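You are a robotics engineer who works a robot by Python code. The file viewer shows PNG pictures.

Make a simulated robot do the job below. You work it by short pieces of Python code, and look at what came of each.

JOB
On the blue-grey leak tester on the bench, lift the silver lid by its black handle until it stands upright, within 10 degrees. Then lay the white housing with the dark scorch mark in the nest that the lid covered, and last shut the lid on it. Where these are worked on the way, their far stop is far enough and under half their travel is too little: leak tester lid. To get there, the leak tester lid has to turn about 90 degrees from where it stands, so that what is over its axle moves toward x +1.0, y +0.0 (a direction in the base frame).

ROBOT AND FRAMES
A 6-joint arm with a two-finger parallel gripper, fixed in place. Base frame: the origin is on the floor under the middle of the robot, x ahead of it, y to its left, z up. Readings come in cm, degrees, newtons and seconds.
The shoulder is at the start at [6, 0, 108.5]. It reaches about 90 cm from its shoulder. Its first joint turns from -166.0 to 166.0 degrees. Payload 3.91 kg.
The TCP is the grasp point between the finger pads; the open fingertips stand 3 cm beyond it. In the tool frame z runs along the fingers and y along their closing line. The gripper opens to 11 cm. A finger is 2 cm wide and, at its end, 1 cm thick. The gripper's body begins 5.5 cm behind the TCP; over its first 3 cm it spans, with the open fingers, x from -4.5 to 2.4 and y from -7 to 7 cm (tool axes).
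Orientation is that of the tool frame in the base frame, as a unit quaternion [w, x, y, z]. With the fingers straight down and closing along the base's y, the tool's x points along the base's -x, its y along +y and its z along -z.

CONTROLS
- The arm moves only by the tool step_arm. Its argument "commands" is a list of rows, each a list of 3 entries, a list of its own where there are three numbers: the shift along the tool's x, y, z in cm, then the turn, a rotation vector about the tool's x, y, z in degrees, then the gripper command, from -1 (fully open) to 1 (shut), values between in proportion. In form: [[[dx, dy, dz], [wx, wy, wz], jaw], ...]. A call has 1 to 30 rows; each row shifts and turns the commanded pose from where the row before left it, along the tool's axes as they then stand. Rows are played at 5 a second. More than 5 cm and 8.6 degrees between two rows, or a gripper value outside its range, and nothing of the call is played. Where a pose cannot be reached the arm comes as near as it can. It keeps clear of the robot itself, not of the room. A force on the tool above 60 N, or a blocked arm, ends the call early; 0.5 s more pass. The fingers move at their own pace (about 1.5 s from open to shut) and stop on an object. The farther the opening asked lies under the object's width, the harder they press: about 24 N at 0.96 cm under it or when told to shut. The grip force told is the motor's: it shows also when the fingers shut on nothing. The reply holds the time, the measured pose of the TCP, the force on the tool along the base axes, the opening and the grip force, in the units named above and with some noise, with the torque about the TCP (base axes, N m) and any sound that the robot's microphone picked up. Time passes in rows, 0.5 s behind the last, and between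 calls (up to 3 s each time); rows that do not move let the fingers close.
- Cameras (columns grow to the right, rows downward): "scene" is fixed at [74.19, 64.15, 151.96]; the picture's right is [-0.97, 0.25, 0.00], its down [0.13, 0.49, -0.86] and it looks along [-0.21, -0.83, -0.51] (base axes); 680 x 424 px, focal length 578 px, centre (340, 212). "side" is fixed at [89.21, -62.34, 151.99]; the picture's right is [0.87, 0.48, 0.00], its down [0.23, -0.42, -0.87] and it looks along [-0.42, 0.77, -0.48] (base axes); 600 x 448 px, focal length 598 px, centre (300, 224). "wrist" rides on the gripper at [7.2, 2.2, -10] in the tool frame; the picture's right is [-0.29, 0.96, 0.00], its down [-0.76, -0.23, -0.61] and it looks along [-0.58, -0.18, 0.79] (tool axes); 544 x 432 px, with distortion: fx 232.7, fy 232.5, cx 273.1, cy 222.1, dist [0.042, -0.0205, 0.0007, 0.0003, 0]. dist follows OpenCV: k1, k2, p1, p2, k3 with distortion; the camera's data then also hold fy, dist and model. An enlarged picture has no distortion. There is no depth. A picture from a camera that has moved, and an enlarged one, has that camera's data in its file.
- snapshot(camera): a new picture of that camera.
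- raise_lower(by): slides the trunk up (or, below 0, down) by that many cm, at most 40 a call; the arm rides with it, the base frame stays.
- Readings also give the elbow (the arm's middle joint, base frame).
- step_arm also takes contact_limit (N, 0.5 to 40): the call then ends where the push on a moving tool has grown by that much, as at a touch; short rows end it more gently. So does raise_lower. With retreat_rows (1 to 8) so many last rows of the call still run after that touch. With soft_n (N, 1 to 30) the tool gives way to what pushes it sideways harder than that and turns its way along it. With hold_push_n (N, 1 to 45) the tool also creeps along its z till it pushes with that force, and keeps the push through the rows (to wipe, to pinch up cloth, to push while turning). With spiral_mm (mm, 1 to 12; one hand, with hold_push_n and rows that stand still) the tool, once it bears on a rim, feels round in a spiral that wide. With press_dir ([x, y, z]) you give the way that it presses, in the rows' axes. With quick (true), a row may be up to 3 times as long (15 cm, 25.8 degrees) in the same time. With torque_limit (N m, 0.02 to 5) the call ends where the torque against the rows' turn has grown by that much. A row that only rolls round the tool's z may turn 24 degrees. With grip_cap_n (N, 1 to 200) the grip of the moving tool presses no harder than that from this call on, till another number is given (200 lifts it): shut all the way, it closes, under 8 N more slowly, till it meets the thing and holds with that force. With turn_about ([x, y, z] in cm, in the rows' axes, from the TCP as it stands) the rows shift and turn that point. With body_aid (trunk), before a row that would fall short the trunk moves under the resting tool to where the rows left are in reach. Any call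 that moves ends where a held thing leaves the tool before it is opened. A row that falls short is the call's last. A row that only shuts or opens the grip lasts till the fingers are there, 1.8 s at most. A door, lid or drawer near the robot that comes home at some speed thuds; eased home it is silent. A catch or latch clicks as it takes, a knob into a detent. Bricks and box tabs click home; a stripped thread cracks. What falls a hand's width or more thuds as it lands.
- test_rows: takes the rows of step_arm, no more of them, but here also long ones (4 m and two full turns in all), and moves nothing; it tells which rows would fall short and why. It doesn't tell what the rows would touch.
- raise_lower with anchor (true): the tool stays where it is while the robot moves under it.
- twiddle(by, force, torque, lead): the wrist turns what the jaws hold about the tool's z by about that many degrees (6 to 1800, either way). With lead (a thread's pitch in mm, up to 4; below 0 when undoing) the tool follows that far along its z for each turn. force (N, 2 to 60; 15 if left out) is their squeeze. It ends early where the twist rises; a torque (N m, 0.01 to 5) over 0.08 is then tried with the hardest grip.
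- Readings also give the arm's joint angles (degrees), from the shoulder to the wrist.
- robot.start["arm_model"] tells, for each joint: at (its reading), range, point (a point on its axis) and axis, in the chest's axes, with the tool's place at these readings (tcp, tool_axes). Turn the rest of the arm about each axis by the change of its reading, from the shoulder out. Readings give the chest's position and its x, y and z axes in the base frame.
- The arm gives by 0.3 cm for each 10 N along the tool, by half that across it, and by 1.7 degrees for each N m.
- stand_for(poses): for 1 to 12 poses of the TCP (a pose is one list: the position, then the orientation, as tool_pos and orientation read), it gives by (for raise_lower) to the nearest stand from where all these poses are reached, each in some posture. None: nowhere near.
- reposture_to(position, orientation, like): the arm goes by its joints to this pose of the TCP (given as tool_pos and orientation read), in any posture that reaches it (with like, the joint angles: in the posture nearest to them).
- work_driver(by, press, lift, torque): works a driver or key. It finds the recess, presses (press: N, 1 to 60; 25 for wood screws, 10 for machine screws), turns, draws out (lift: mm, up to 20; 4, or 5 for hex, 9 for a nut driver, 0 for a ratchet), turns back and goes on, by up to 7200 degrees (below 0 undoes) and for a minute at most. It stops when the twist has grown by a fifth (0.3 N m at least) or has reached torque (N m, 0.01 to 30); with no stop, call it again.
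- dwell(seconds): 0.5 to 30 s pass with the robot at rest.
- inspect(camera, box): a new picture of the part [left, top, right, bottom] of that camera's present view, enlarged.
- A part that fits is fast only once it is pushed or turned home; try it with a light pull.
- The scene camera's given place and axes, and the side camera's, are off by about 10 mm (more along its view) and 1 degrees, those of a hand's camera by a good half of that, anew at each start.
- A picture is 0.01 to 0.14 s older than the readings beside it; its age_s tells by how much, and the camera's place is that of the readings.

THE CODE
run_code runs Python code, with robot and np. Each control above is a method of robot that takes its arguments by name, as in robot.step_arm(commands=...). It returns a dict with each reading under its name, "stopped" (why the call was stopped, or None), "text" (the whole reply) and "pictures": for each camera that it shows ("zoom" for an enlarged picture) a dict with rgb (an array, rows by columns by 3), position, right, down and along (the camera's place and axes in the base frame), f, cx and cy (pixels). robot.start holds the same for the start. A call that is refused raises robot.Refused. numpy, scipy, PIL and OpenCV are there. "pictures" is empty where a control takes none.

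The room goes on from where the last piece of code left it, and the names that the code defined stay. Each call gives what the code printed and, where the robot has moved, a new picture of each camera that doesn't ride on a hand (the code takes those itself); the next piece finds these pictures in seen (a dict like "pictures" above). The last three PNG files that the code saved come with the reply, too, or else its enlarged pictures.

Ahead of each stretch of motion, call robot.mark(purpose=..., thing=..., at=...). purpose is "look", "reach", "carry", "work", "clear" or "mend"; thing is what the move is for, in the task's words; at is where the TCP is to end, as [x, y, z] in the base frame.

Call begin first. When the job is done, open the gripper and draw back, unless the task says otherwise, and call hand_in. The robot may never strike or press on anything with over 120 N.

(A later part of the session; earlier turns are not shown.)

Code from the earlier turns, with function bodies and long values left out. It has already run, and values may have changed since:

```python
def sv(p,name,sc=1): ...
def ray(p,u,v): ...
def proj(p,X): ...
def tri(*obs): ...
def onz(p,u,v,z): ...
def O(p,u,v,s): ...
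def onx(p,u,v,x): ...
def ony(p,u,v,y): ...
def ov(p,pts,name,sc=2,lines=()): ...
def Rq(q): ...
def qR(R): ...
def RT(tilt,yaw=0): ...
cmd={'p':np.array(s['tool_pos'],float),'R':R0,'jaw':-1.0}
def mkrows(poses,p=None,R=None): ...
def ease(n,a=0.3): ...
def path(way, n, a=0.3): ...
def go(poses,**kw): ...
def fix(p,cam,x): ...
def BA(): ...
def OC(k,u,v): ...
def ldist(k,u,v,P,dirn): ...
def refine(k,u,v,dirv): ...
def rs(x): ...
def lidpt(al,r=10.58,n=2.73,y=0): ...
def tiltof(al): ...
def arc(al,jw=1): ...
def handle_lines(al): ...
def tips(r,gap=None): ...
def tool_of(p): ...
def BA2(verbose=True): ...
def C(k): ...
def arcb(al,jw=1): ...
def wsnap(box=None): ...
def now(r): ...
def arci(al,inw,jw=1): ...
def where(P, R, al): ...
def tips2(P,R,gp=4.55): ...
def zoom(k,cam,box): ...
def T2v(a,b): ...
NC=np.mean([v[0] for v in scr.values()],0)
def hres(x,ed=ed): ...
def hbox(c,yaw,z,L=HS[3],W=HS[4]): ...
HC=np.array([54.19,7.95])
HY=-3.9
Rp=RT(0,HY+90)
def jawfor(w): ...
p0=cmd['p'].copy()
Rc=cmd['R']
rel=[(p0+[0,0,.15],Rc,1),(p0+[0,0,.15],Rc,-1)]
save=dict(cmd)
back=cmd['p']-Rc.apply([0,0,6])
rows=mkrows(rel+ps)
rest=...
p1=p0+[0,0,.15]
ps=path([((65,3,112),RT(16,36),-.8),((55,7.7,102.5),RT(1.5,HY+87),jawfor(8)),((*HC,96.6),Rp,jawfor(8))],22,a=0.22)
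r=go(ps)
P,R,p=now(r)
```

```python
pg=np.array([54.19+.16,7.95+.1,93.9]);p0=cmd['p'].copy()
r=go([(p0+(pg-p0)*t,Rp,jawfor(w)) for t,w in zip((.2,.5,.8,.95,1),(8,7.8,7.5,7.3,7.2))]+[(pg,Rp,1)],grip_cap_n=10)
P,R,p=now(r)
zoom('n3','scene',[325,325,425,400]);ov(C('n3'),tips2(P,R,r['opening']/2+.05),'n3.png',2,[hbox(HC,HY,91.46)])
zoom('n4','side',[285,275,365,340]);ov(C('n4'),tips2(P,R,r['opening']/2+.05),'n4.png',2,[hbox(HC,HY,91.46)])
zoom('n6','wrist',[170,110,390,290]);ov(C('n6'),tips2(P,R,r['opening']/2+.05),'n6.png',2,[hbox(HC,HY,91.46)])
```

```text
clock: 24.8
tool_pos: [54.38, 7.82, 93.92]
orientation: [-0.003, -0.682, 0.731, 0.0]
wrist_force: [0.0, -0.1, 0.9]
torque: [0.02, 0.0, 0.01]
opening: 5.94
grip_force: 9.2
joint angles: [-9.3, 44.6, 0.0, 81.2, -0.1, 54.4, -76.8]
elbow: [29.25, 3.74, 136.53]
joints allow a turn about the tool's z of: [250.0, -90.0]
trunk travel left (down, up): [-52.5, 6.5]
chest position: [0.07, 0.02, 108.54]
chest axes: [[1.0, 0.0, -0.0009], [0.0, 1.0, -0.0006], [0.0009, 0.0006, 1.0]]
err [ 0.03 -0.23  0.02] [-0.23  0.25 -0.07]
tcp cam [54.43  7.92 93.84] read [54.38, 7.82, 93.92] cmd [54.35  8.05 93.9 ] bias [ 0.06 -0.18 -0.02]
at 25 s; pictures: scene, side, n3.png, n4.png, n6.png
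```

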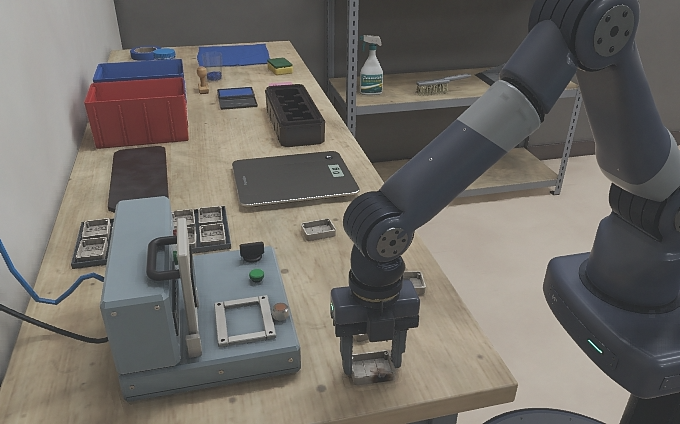

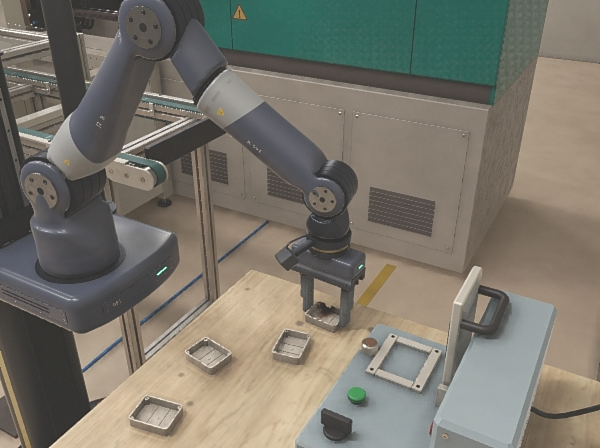

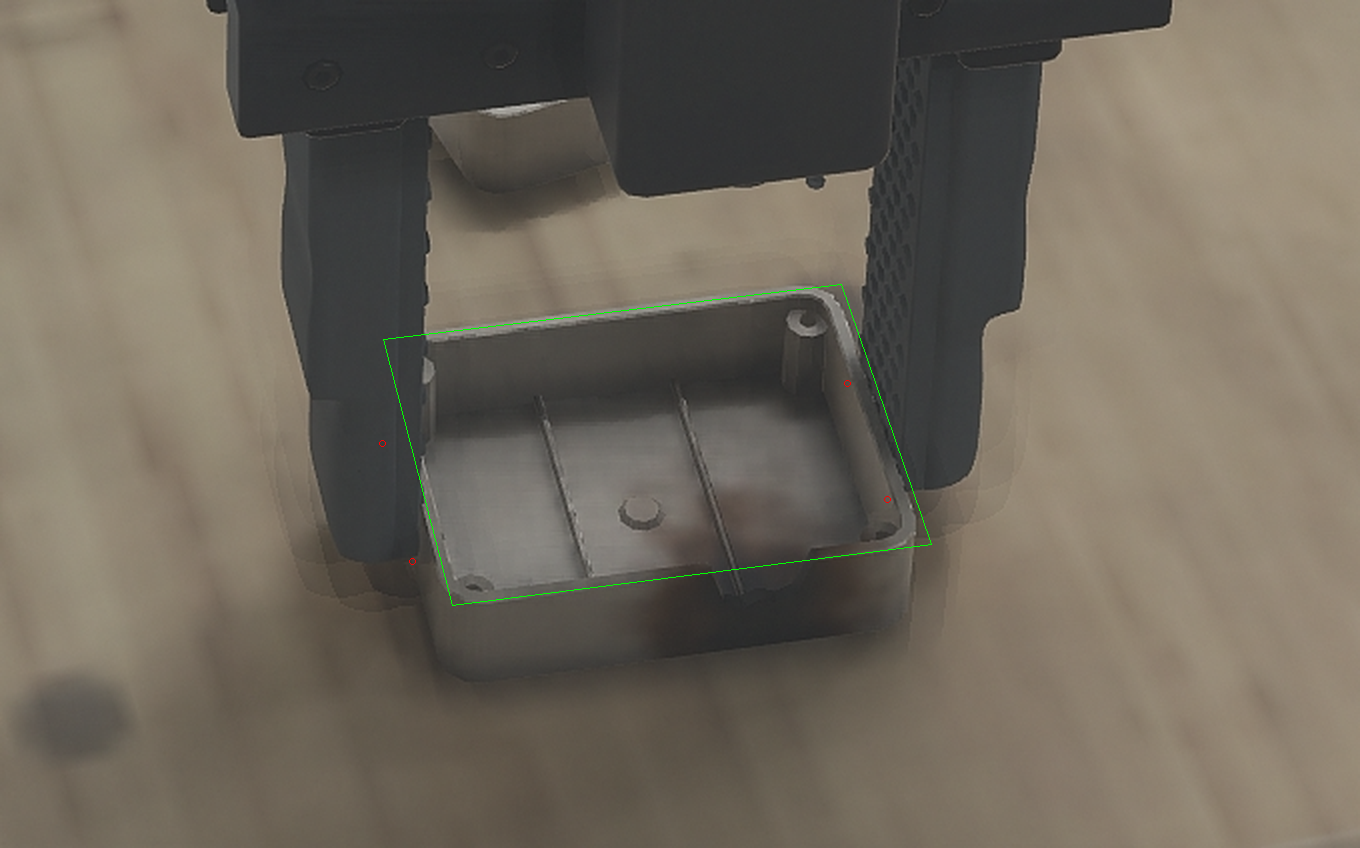

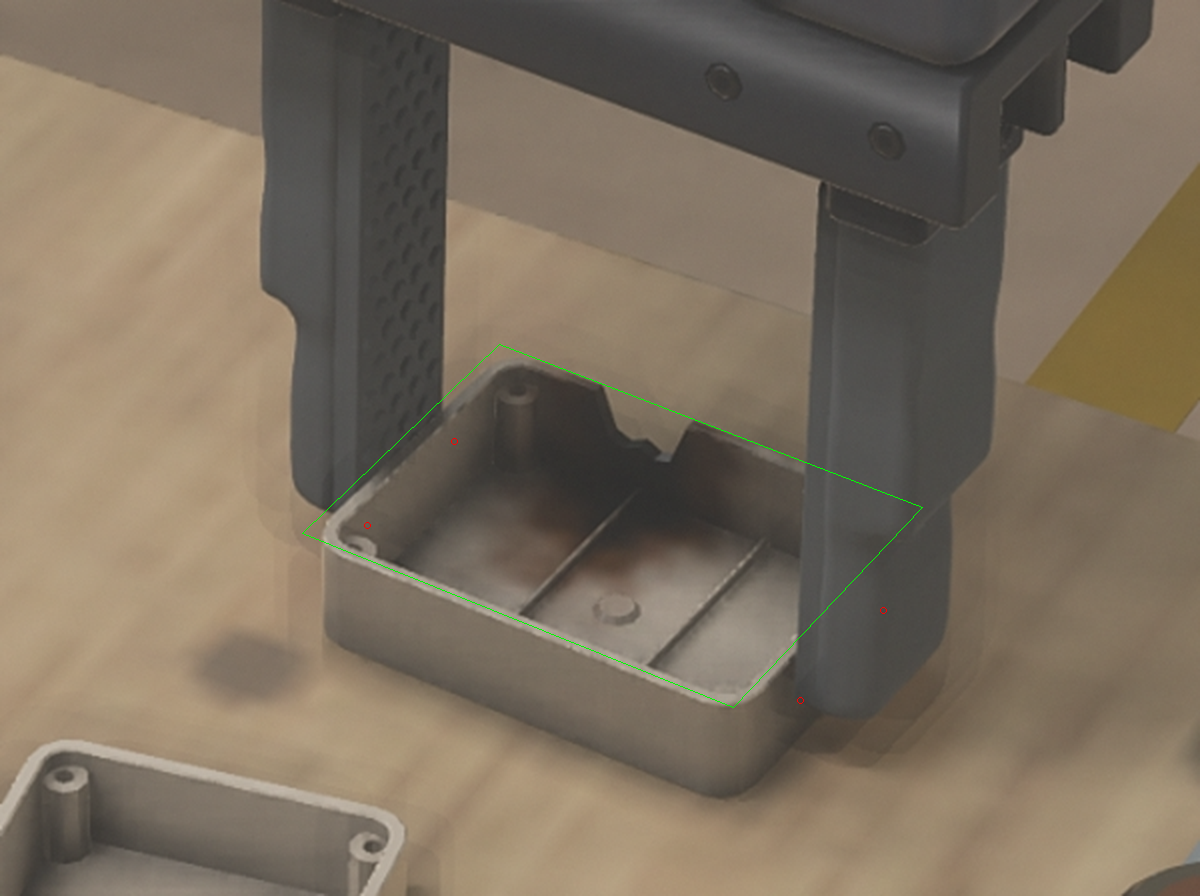

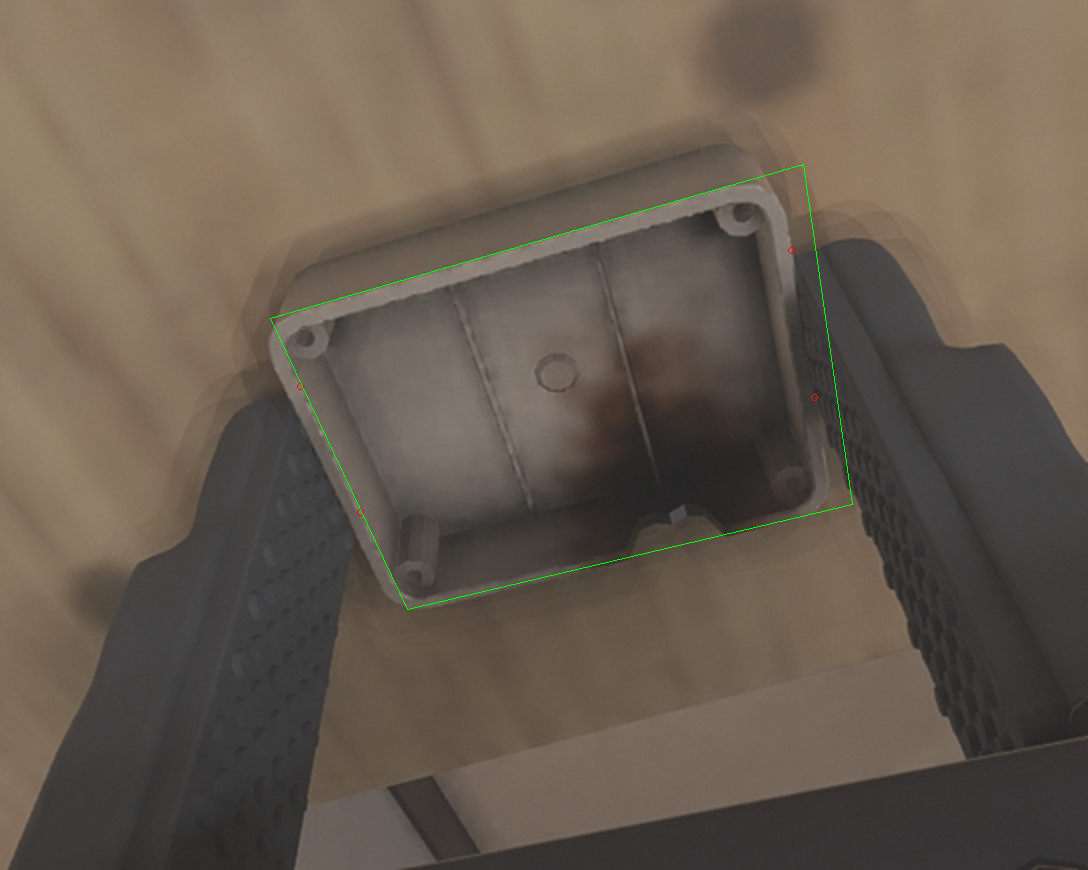

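```python
ps=path([((54.7,7.8,98),RT(0,HY+87),1),((62.5,2.7,103.2),RT(0,38),1),((70.2,-0.8,102.6),RT(0,1.5),1),((70.92,-1.0,100.7),RT(0,0),1)],24,a=0.25)
rows=mkrows(ps)
print(np.array([[*p[0],np.linalg.norm(q[0]),np.linalg.norm(q[1])] for p,q in zip(ps,rows)]).round(1).tolist())
t=robot.test_rows(commands=rows)['text'];print(t)
assert 'every row' in t
robot.mark(purpose='carry',thing='white housing with the dark scorch mark, to the nest',at=[70.95,-1.03,98.85])
r=go(ps)
P,R,p=now(r)
NB=hbox(NC,90,95.63,6.6,5.4)
zoom('n1','scene',[200,265,300,355]);ov(C('n1'),tips2(P,R,r['opening']/2+.05),'n1.png',2,[hbox(P,90,P[2]-2.42),NB])
zoom('n2','side',[355,310,455,400]);ov(C('n2'),tips2(P,R,r['opening']/2+.05),'n2.png',2,[hbox(P,90,P[2]-2.42),NB])
zoom('n6','wrist',[170,90,390,290]);ov(C('n6'),tips2(P,R,r['opening']/2+.05),'n6.png',2,[hbox(P,90,P[2]-2.42),NB])
```

```text
[[54.4, 8.0, 94.4, 0.5, 0.2], [54.4, 8.0, 95.4, 1.0, 0.5], [54.5, 7.9, 96.7, 1.3, 0.8], [54.7, 7.8, 97.9, 1.3, 1.4], [55.0, 7.6, 98.8, 1.0, 2.3], [55.5, 7.2, 99.7, 1.1, 3.6], [56.3, 6.7, 100.6, 1.2, 4.4], [57.1, 6.1, 101.3, 1.3, 5.1], [58.1, 5.5, 101.9, 1.3, 5.5], [59.1, 4.8, 102.4, 1.3, 5.8], [60.1, 4.1, 102.8, 1.3, 5.8], [61.2, 3.5, 103.1, 1.2, 5.7], [62.2, 2.9, 103.2, 1.2, 5.3], [63.1, 2.4, 103.2, 1.1, 5.1], [64.2, 1.8, 103.2, 1.2, 5.6], [65.3, 1.3, 103.1, 1.2, 5.8], [66.4, 0.8, 103.1, 1.2, 5.8], [67.5, 0.3, 103.0, 1.2, 5.4], [68.5, -0.2, 102.9, 1.2, 4.7], [69.4, -0.5, 102.8, 0.9, 3.4], [70.0, -0.7, 102.6, 0.7, 2.1], [70.5, -0.9, 102.1, 0.7, 1.1], [70.8, -1.0, 101.2, 1.0, 0.6], [70.9, -1.0, 100.7, 0.5, 0.3]]
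every row is in reach
clock: 30.0
tool_pos: [71.01, -1.21, 100.53]
orientation: [-0.002, 0.0, 1.0, 0.001]
wrist_force: [-0.4, 0.6, -0.3]
torque: [0.0, 0.04, -0.02]
opening: 5.94
grip_force: 8.6
joint angles: [1.0, 64.6, 0.0, 29.9, 0.0, 85.6, -1.0]
elbow: [37.52, -0.55, 126.62]
joints allow a turn about the tool's z of: [170.0, -170.0]
trunk travel left (down, up): [-52.5, 6.5]
chest position: [0.13, 0.0, 108.53]
chest axes: [[1.0, 0.0, -0.0014], [0.0, 1.0, -0.0004], [0.0014, 0.0004, 1.0]]
err [ 0.09 -0.21 -0.17] [ 0.11  0.23 -0.  ]
tcp cam [ 70.9   -1.16 100.35] read [71.01, -1.21, 100.53] cmd [ 70.92  -1.   100.7 ] bias [ 0.04 -0.18 -0.26]
at 30 s; pictures: scene, side, n1.png, n2.png, n6.png
```

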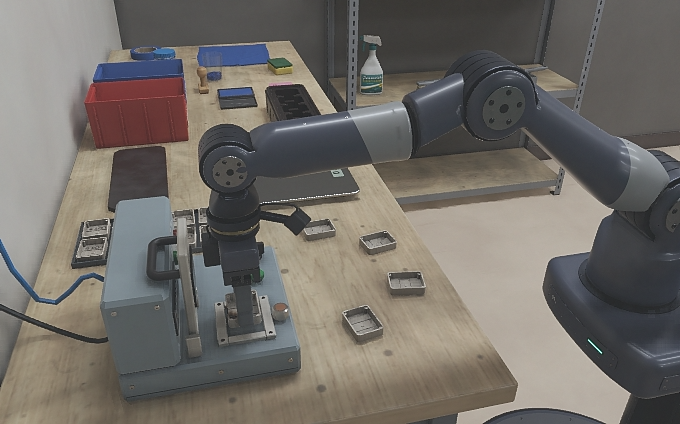

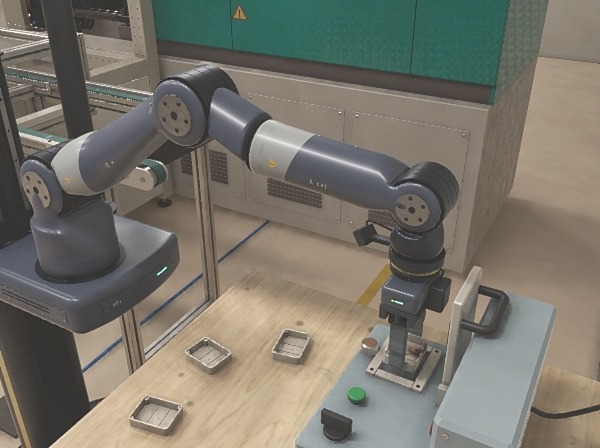

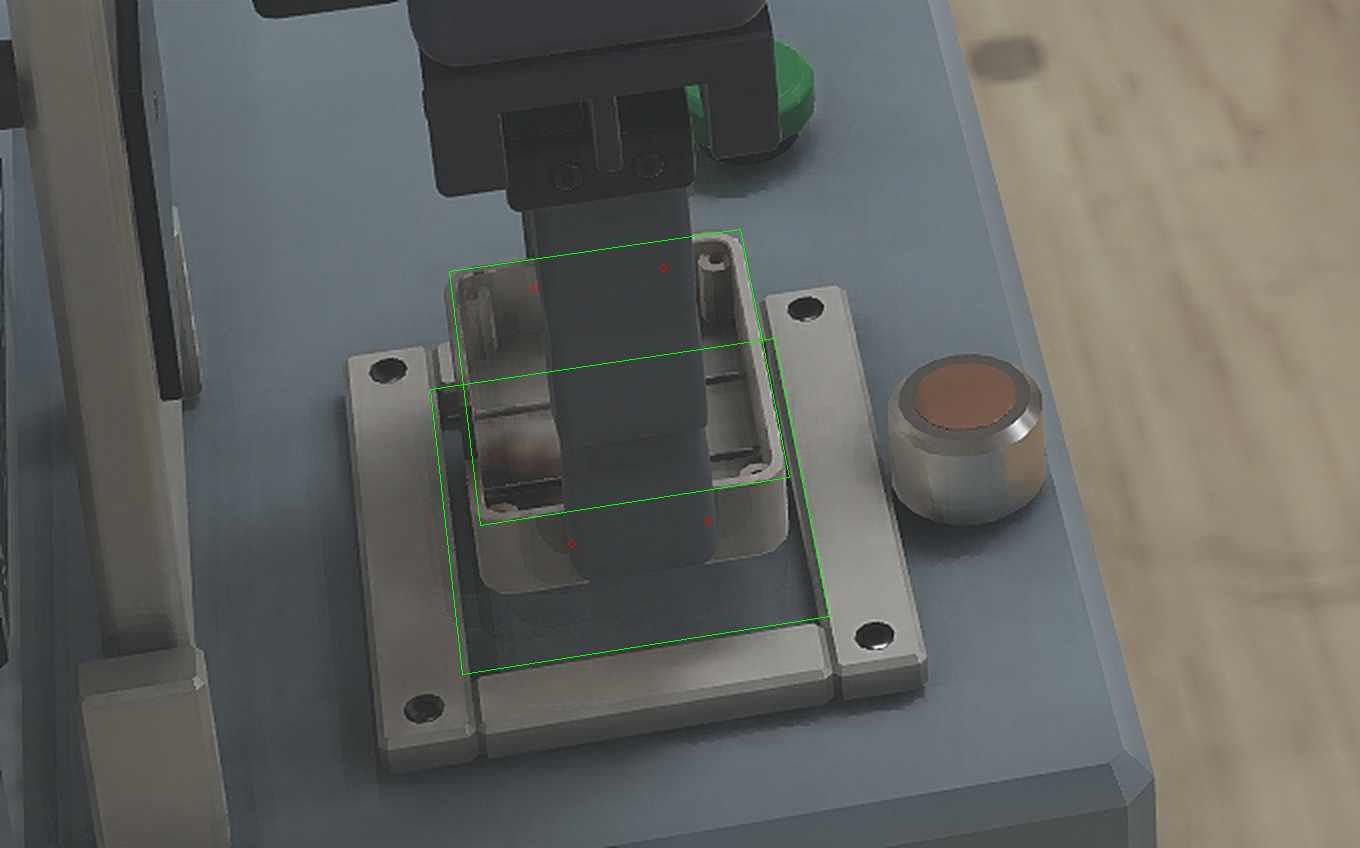

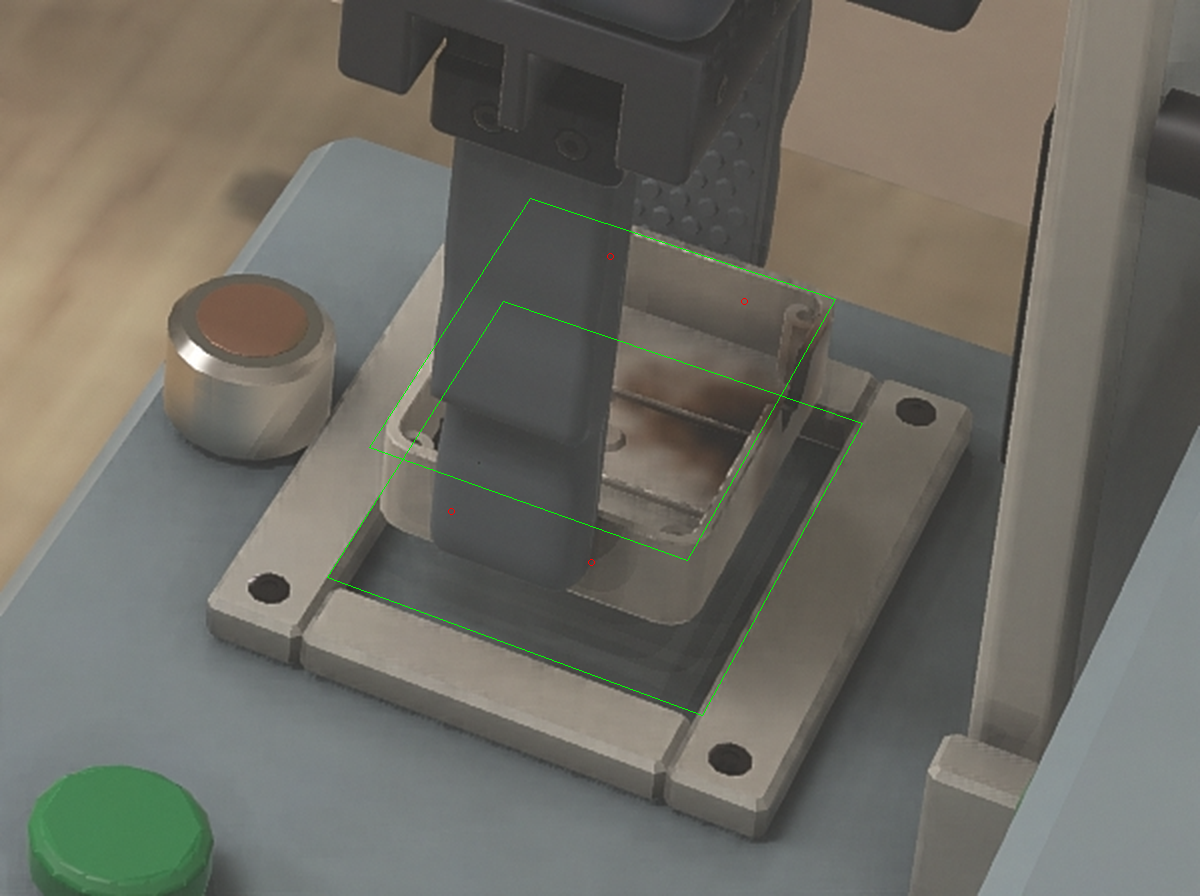

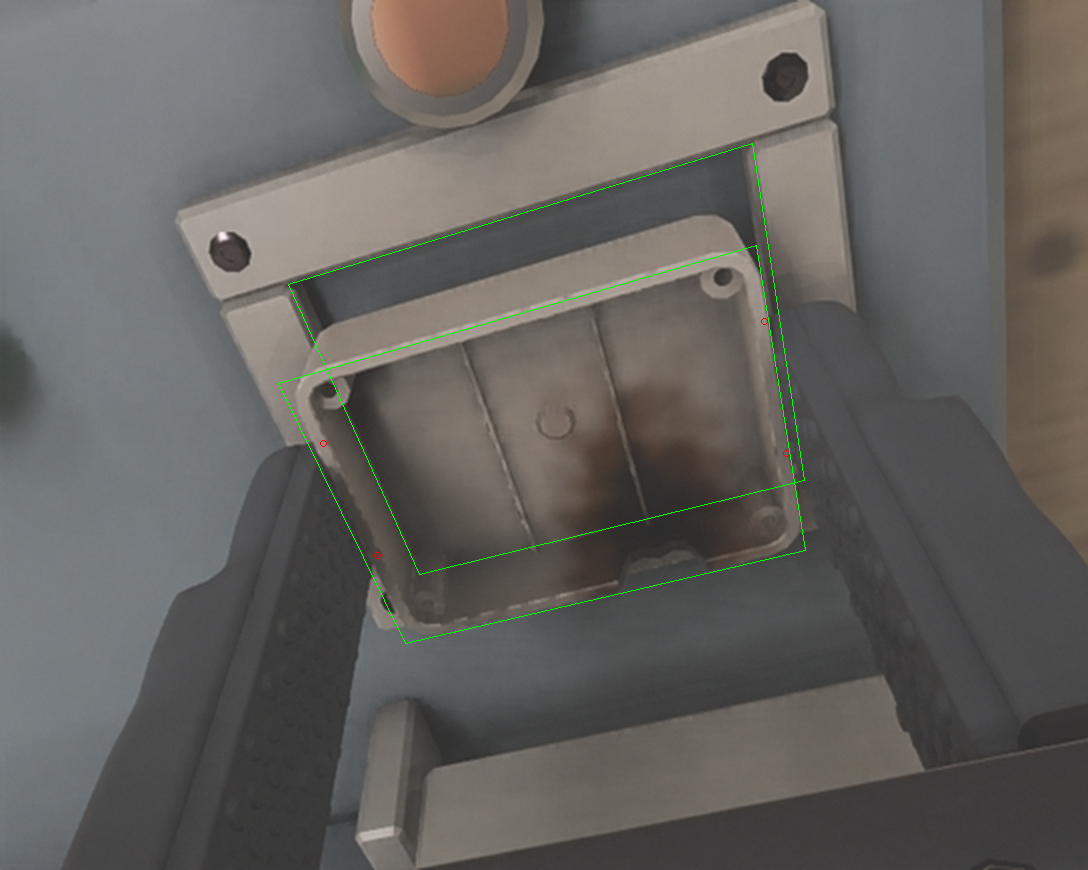

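```python
p0=cmd['p'].copy();Rn=RT(0,0)
dz=[.35,.75,1.1,1.35,1.5,1.62,1.74,1.86];dy=[.06,.1,.1,.1,.1,.1,.1,.1]
r=go([(p0+[0,b,-a],Rn,1) for a,b in zip(dz,dy)],contact_limit=3)
P,R,p=now(r)
zoom('n1','scene',[200,265,300,355]);ov(C('n1'),tips2(P,R,r['opening']/2+.05),'n1.png',2,[hbox(NC,90,96.45)])
zoom('n2','side',[355,310,455,400]);ov(C('n2'),tips2(P,R,r['opening']/2+.05),'n2.png',2,[hbox(NC,90,96.45)])
zoom('n6','wrist',[170,90,390,290])
```

```text
clock: 31.8
tool_pos: [70.98, -0.97, 98.91]
orientation: [-0.001, -0.001, 1.0, 0.002]
wrist_force: [-0.3, 1.0, 2.2]
torque: [0.12, 0.0, 0.01]
opening: 5.94
grip_force: 9.0
joint angles: [1.0, 65.3, 0.0, 31.6, 0.1, 83.2, -1.0]
elbow: [38.03, -0.21, 126.64]
joints allow a turn about the tool's z of: [170.0, -170.0]
trunk travel left (down, up): [-52.5, 6.5]
chest position: [0.12, 0.01, 108.54]
chest axes: [[1.0, 0.0, -0.0013], [0.0, 1.0, -0.0004], [0.0013, 0.0004, 1.0]]
err [ 0.06 -0.07  0.07] [0.23 0.11 0.11]
tcp cam [70.92 -1.04 98.78] read [70.98, -0.97, 98.91] cmd [70.92 -0.9  98.84] bias [ 0.03 -0.11  0.  ]
at 32 s; pictures: scene, side, n1.png, n2.png, n6.png
```

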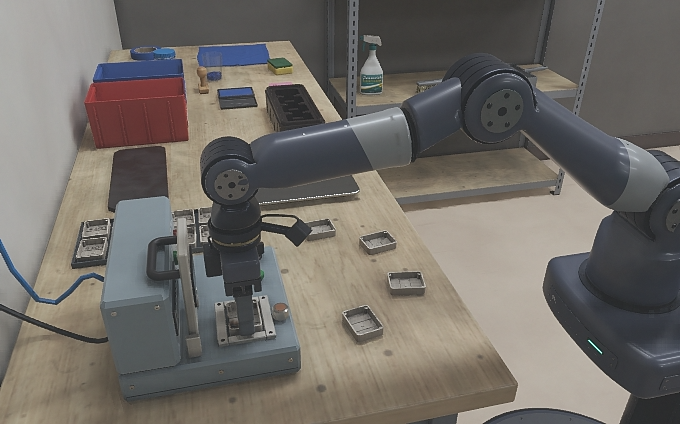

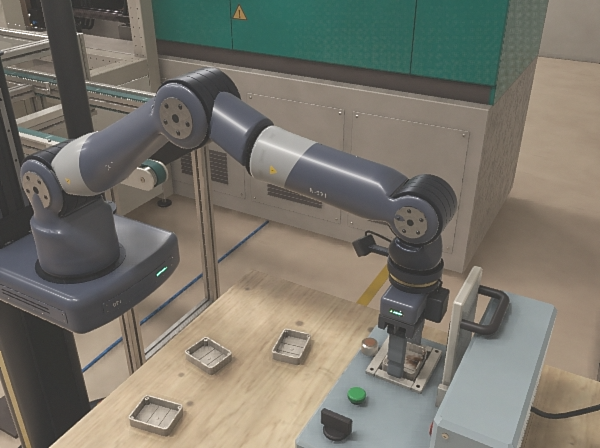

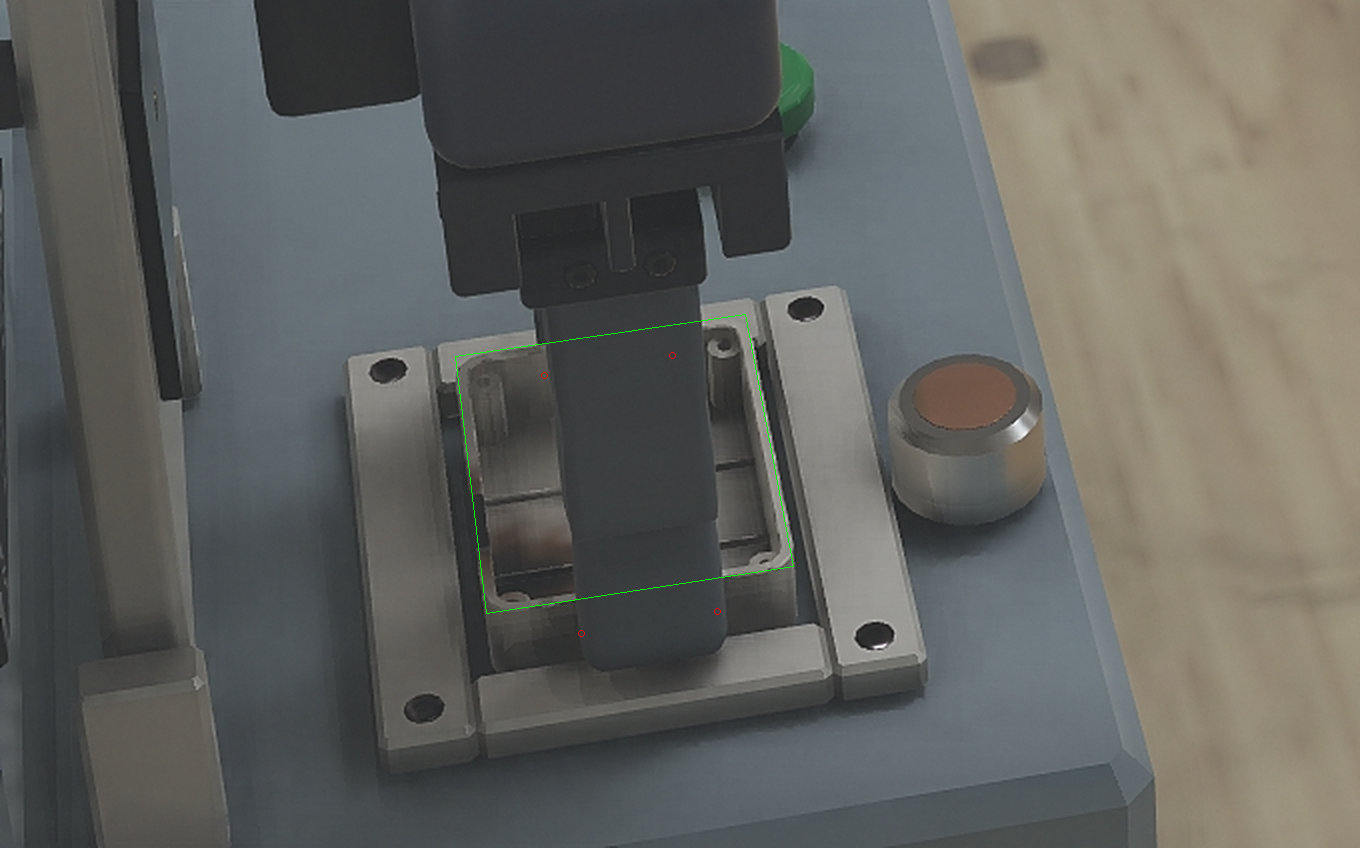

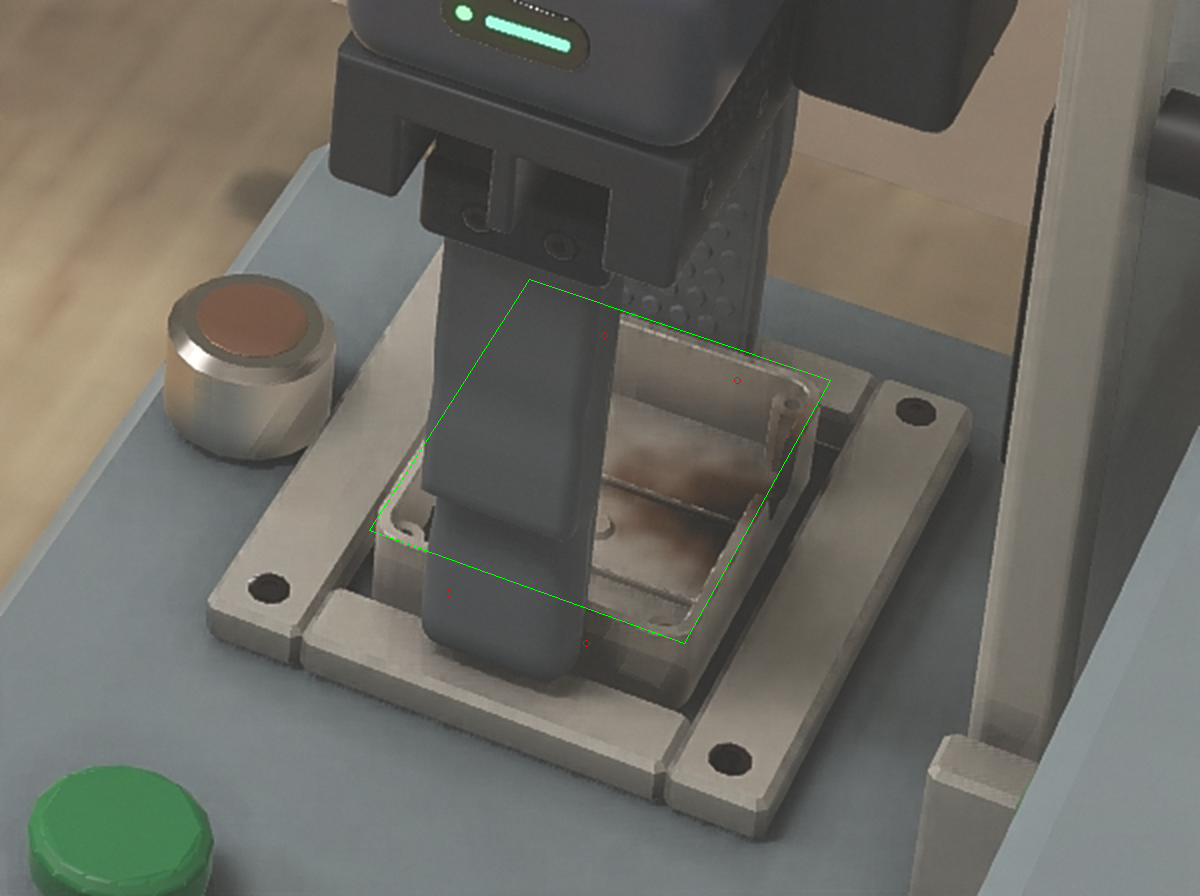

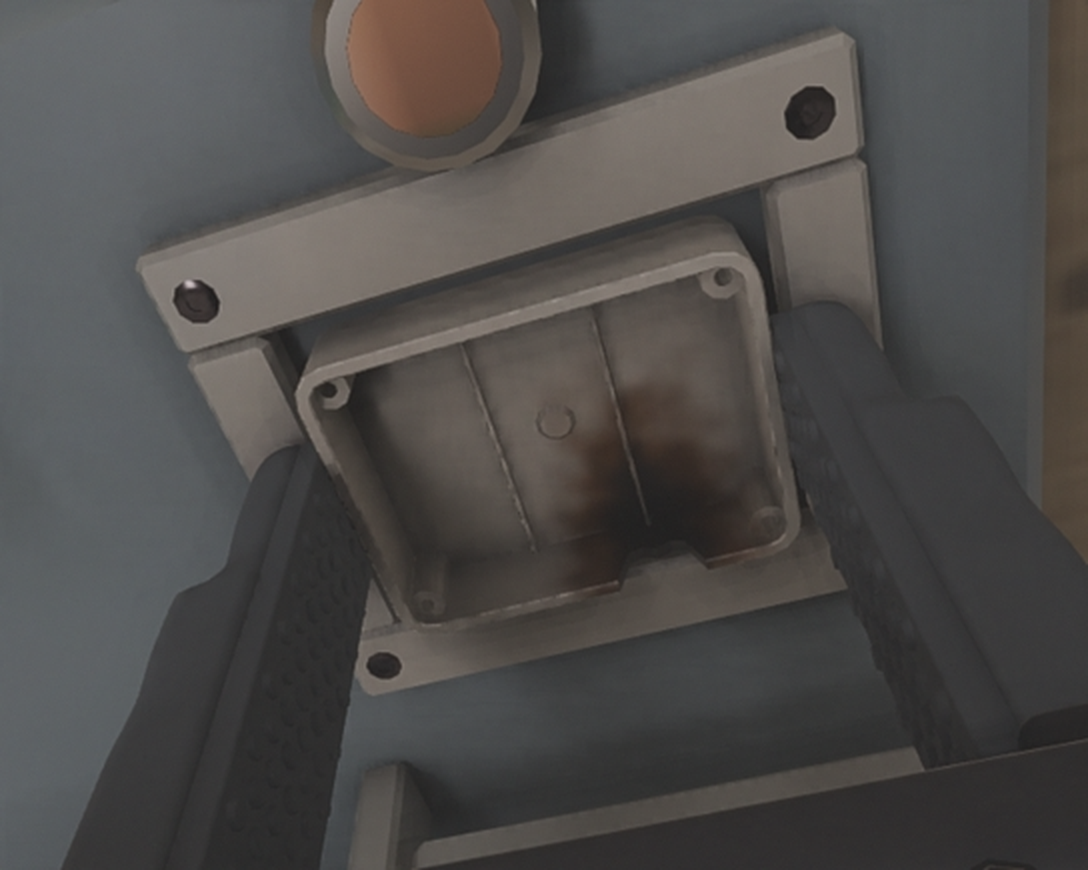

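```python
p0=cmd['p'].copy()
robot.mark(purpose='clear',thing='white housing with the dark scorch mark, in the nest',at=[70.9,-1.0,102.5])
r=go([(p0,Rn,jawfor(7.4))]+[(p0+[0,-.1*t,3.6*t],RT(4*t*t),jawfor(7.4+2.6*t)) for t in(.12,.36,.68,1)])
pg=np.array([79.68,-1.04,110.47]);Rg=RT(30)
ps=path([((72.6,-1.04,109),RT(20),-1),((76.8,-1.04,112.2),RT(29),-1),(pg,Rg,-1)],16,a=0.3)
rows=mkrows(ps)
print(np.array([[*p[0],np.linalg.norm(q[0]),np.linalg.norm(q[1]),q[2]] for p,q in zip(ps,rows)]).round(1).tolist())
t=robot.test_rows(commands=rows)['text'];print(t)
zoom('n1','scene',[200,265,300,355]);ov(C('n1'),[],'n1.png',2,[hbox(NC,90,96.45)])
zoom('n6','wrist',[170,90,390,290])
```

```text
clock: 33.6
tool_pos: [70.81, -0.97, 102.44]
orientation: [0.035, 0.0, 0.999, 0.001]
wrist_force: [-0.2, -0.3, 0.1]
torque: [-0.01, 0.0, -0.01]
opening: 9.98
grip_force: 0.0
joint angles: [1.0, 60.3, 0.0, 35.2, 0.2, 80.5, -1.0]
elbow: [36.16, -0.51, 129.3]
joints allow a turn about the tool's z of: [170.0, -170.0]
trunk travel left (down, up): [-52.5, 6.5]
chest position: [0.12, 0.0, 108.53]
chest axes: [[1.0, 0.0, -0.0013], [0.0, 1.0, -0.0004], [0.0013, 0.0004, 1.0]]
err [-0.11  0.03  0.  ] [ 0.11 -0.01  0.  ]
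[[70.9, -1.0, 102.8, 0.3, 0.7, -0.8], [71.0, -1.0, 103.3, 0.6, 1.4, -0.8], [71.0, -1.0, 104.2, 0.9, 2.0, -0.9], [71.2, -1.0, 105.3, 1.1, 2.6, -0.9], [71.5, -1.0, 106.5, 1.2, 2.9, -0.9], [71.9, -1.0, 107.6, 1.2, 2.7, -1.0], [72.4, -1.0, 108.6, 1.1, 2.6, -1.0], [72.9, -1.0, 109.5, 1.1, 2.5, -1.0], [73.9, -1.0, 110.6, 1.4, 2.7, -1.0], [75.0, -1.0, 111.5, 1.5, 2.5, -1.0], [76.2, -1.0, 112.1, 1.3, 1.8, -1.0], [77.3, -1.0, 112.1, 1.1, 0.8, -1.0], [78.2, -1.0, 111.7, 1.0, 0.4, -1.0], [78.9, -1.0, 111.2, 0.9, 0.2, -1.0], [79.4, -1.0, 110.7, 0.7, 0.1, -1.0], [79.7, -1.0, 110.5, 0.4, 0.0, -1.0]]
every row is in reach
at 34 s; pictures: scene, side, n1.png, n6.png
```

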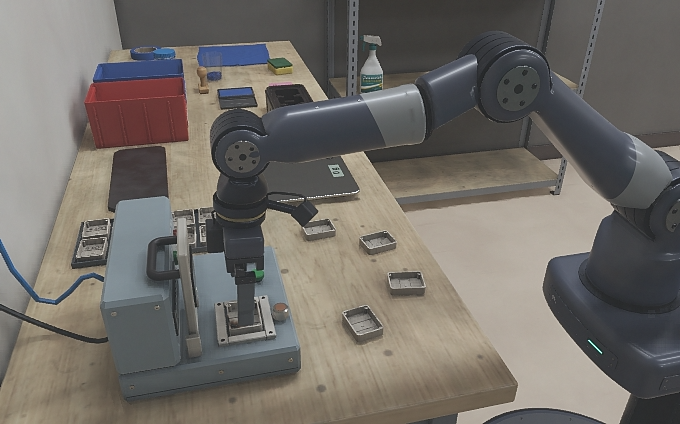

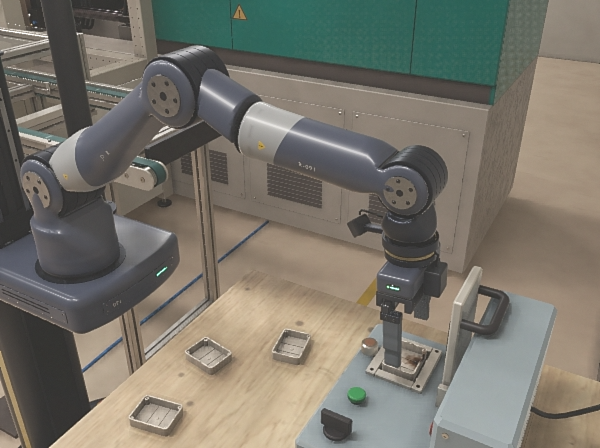

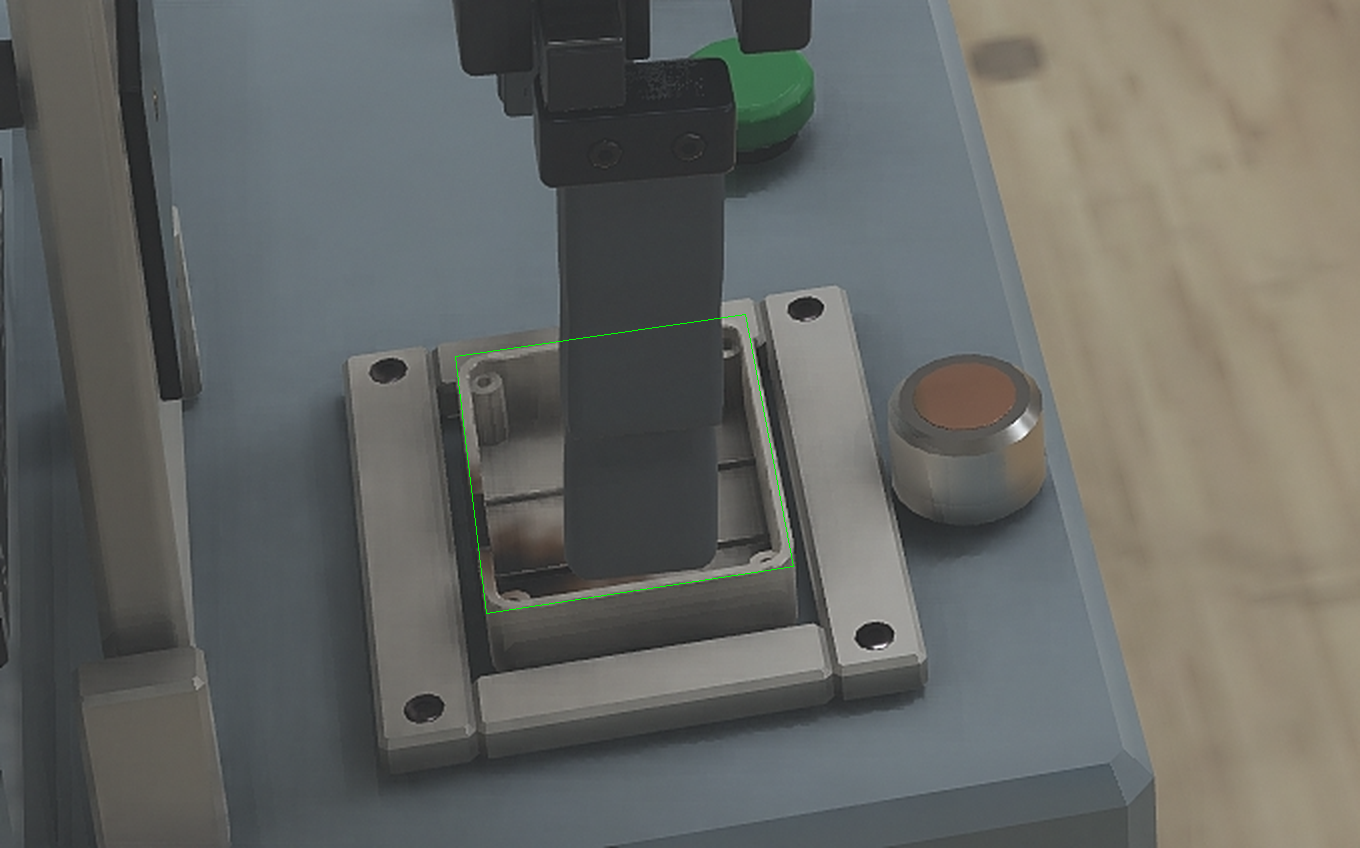

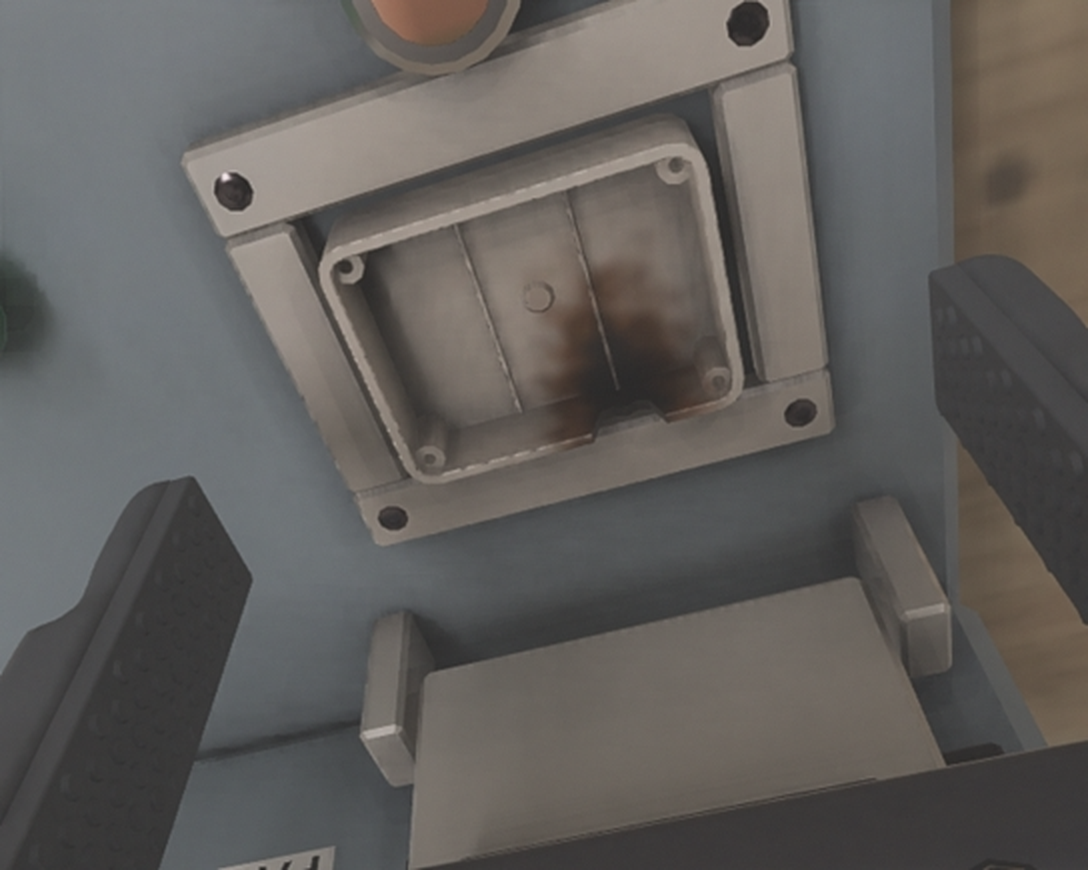

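```python
robot.mark(purpose='reach',thing='black handle of the leak tester lid',at=[float(x) for x in pg])
r=go(ps)
P,R,p=now(r);where(P,R,89.2)
zoom('w','scene',[135,215,245,325]);ov(C('w'),tips2(P,R,5.55),'w.png',2,handle_lines(89))
zoom('v','side',[420,245,530,355]);ov(C('v'),tips2(P,R,5.55),'v.png',2,handle_lines(89))
```

```text
clock: 37.2
tool_pos: [79.69, -1.05, 110.29]
orientation: [0.257, -0.001, 0.966, -0.001]
wrist_force: [-0.4, -0.5, 0.0]
torque: [-0.01, 0.01, 0.0]
opening: 10.86
grip_force: 0.1
joint angles: [1.0, 58.9, 0.0, 28.7, 0.5, 62.5, -1.2]
elbow: [35.87, -0.55, 129.8]
joints allow a turn about the tool's z of: [170.0, -170.0]
trunk travel left (down, up): [-52.5, 6.5]
chest position: [0.13, 0.0, 108.53]
chest axes: [[1.0, 0.0, -0.0014], [0.0, 1.0, -0.0004], [0.0014, 0.0004, 1.0]]
err [ 0.01 -0.01 -0.18] [-0.14  0.2   0.08]
tcp cam [ 79.75  -1.29 110.39] read [79.69, -1.05, 110.29] cmd [ 79.68  -1.04 110.47] bias [ 0.04 -0.13 -0.13]
lower corner [ 80.34  -1.18 107.24] past the leg axis 0.64 over lid 1.87
upper corner [ 82.08  -1.17 108.23] past the leg axis -0.32 over lid 3.62
at 37 s; pictures: scene, side, w.png, v.png
```

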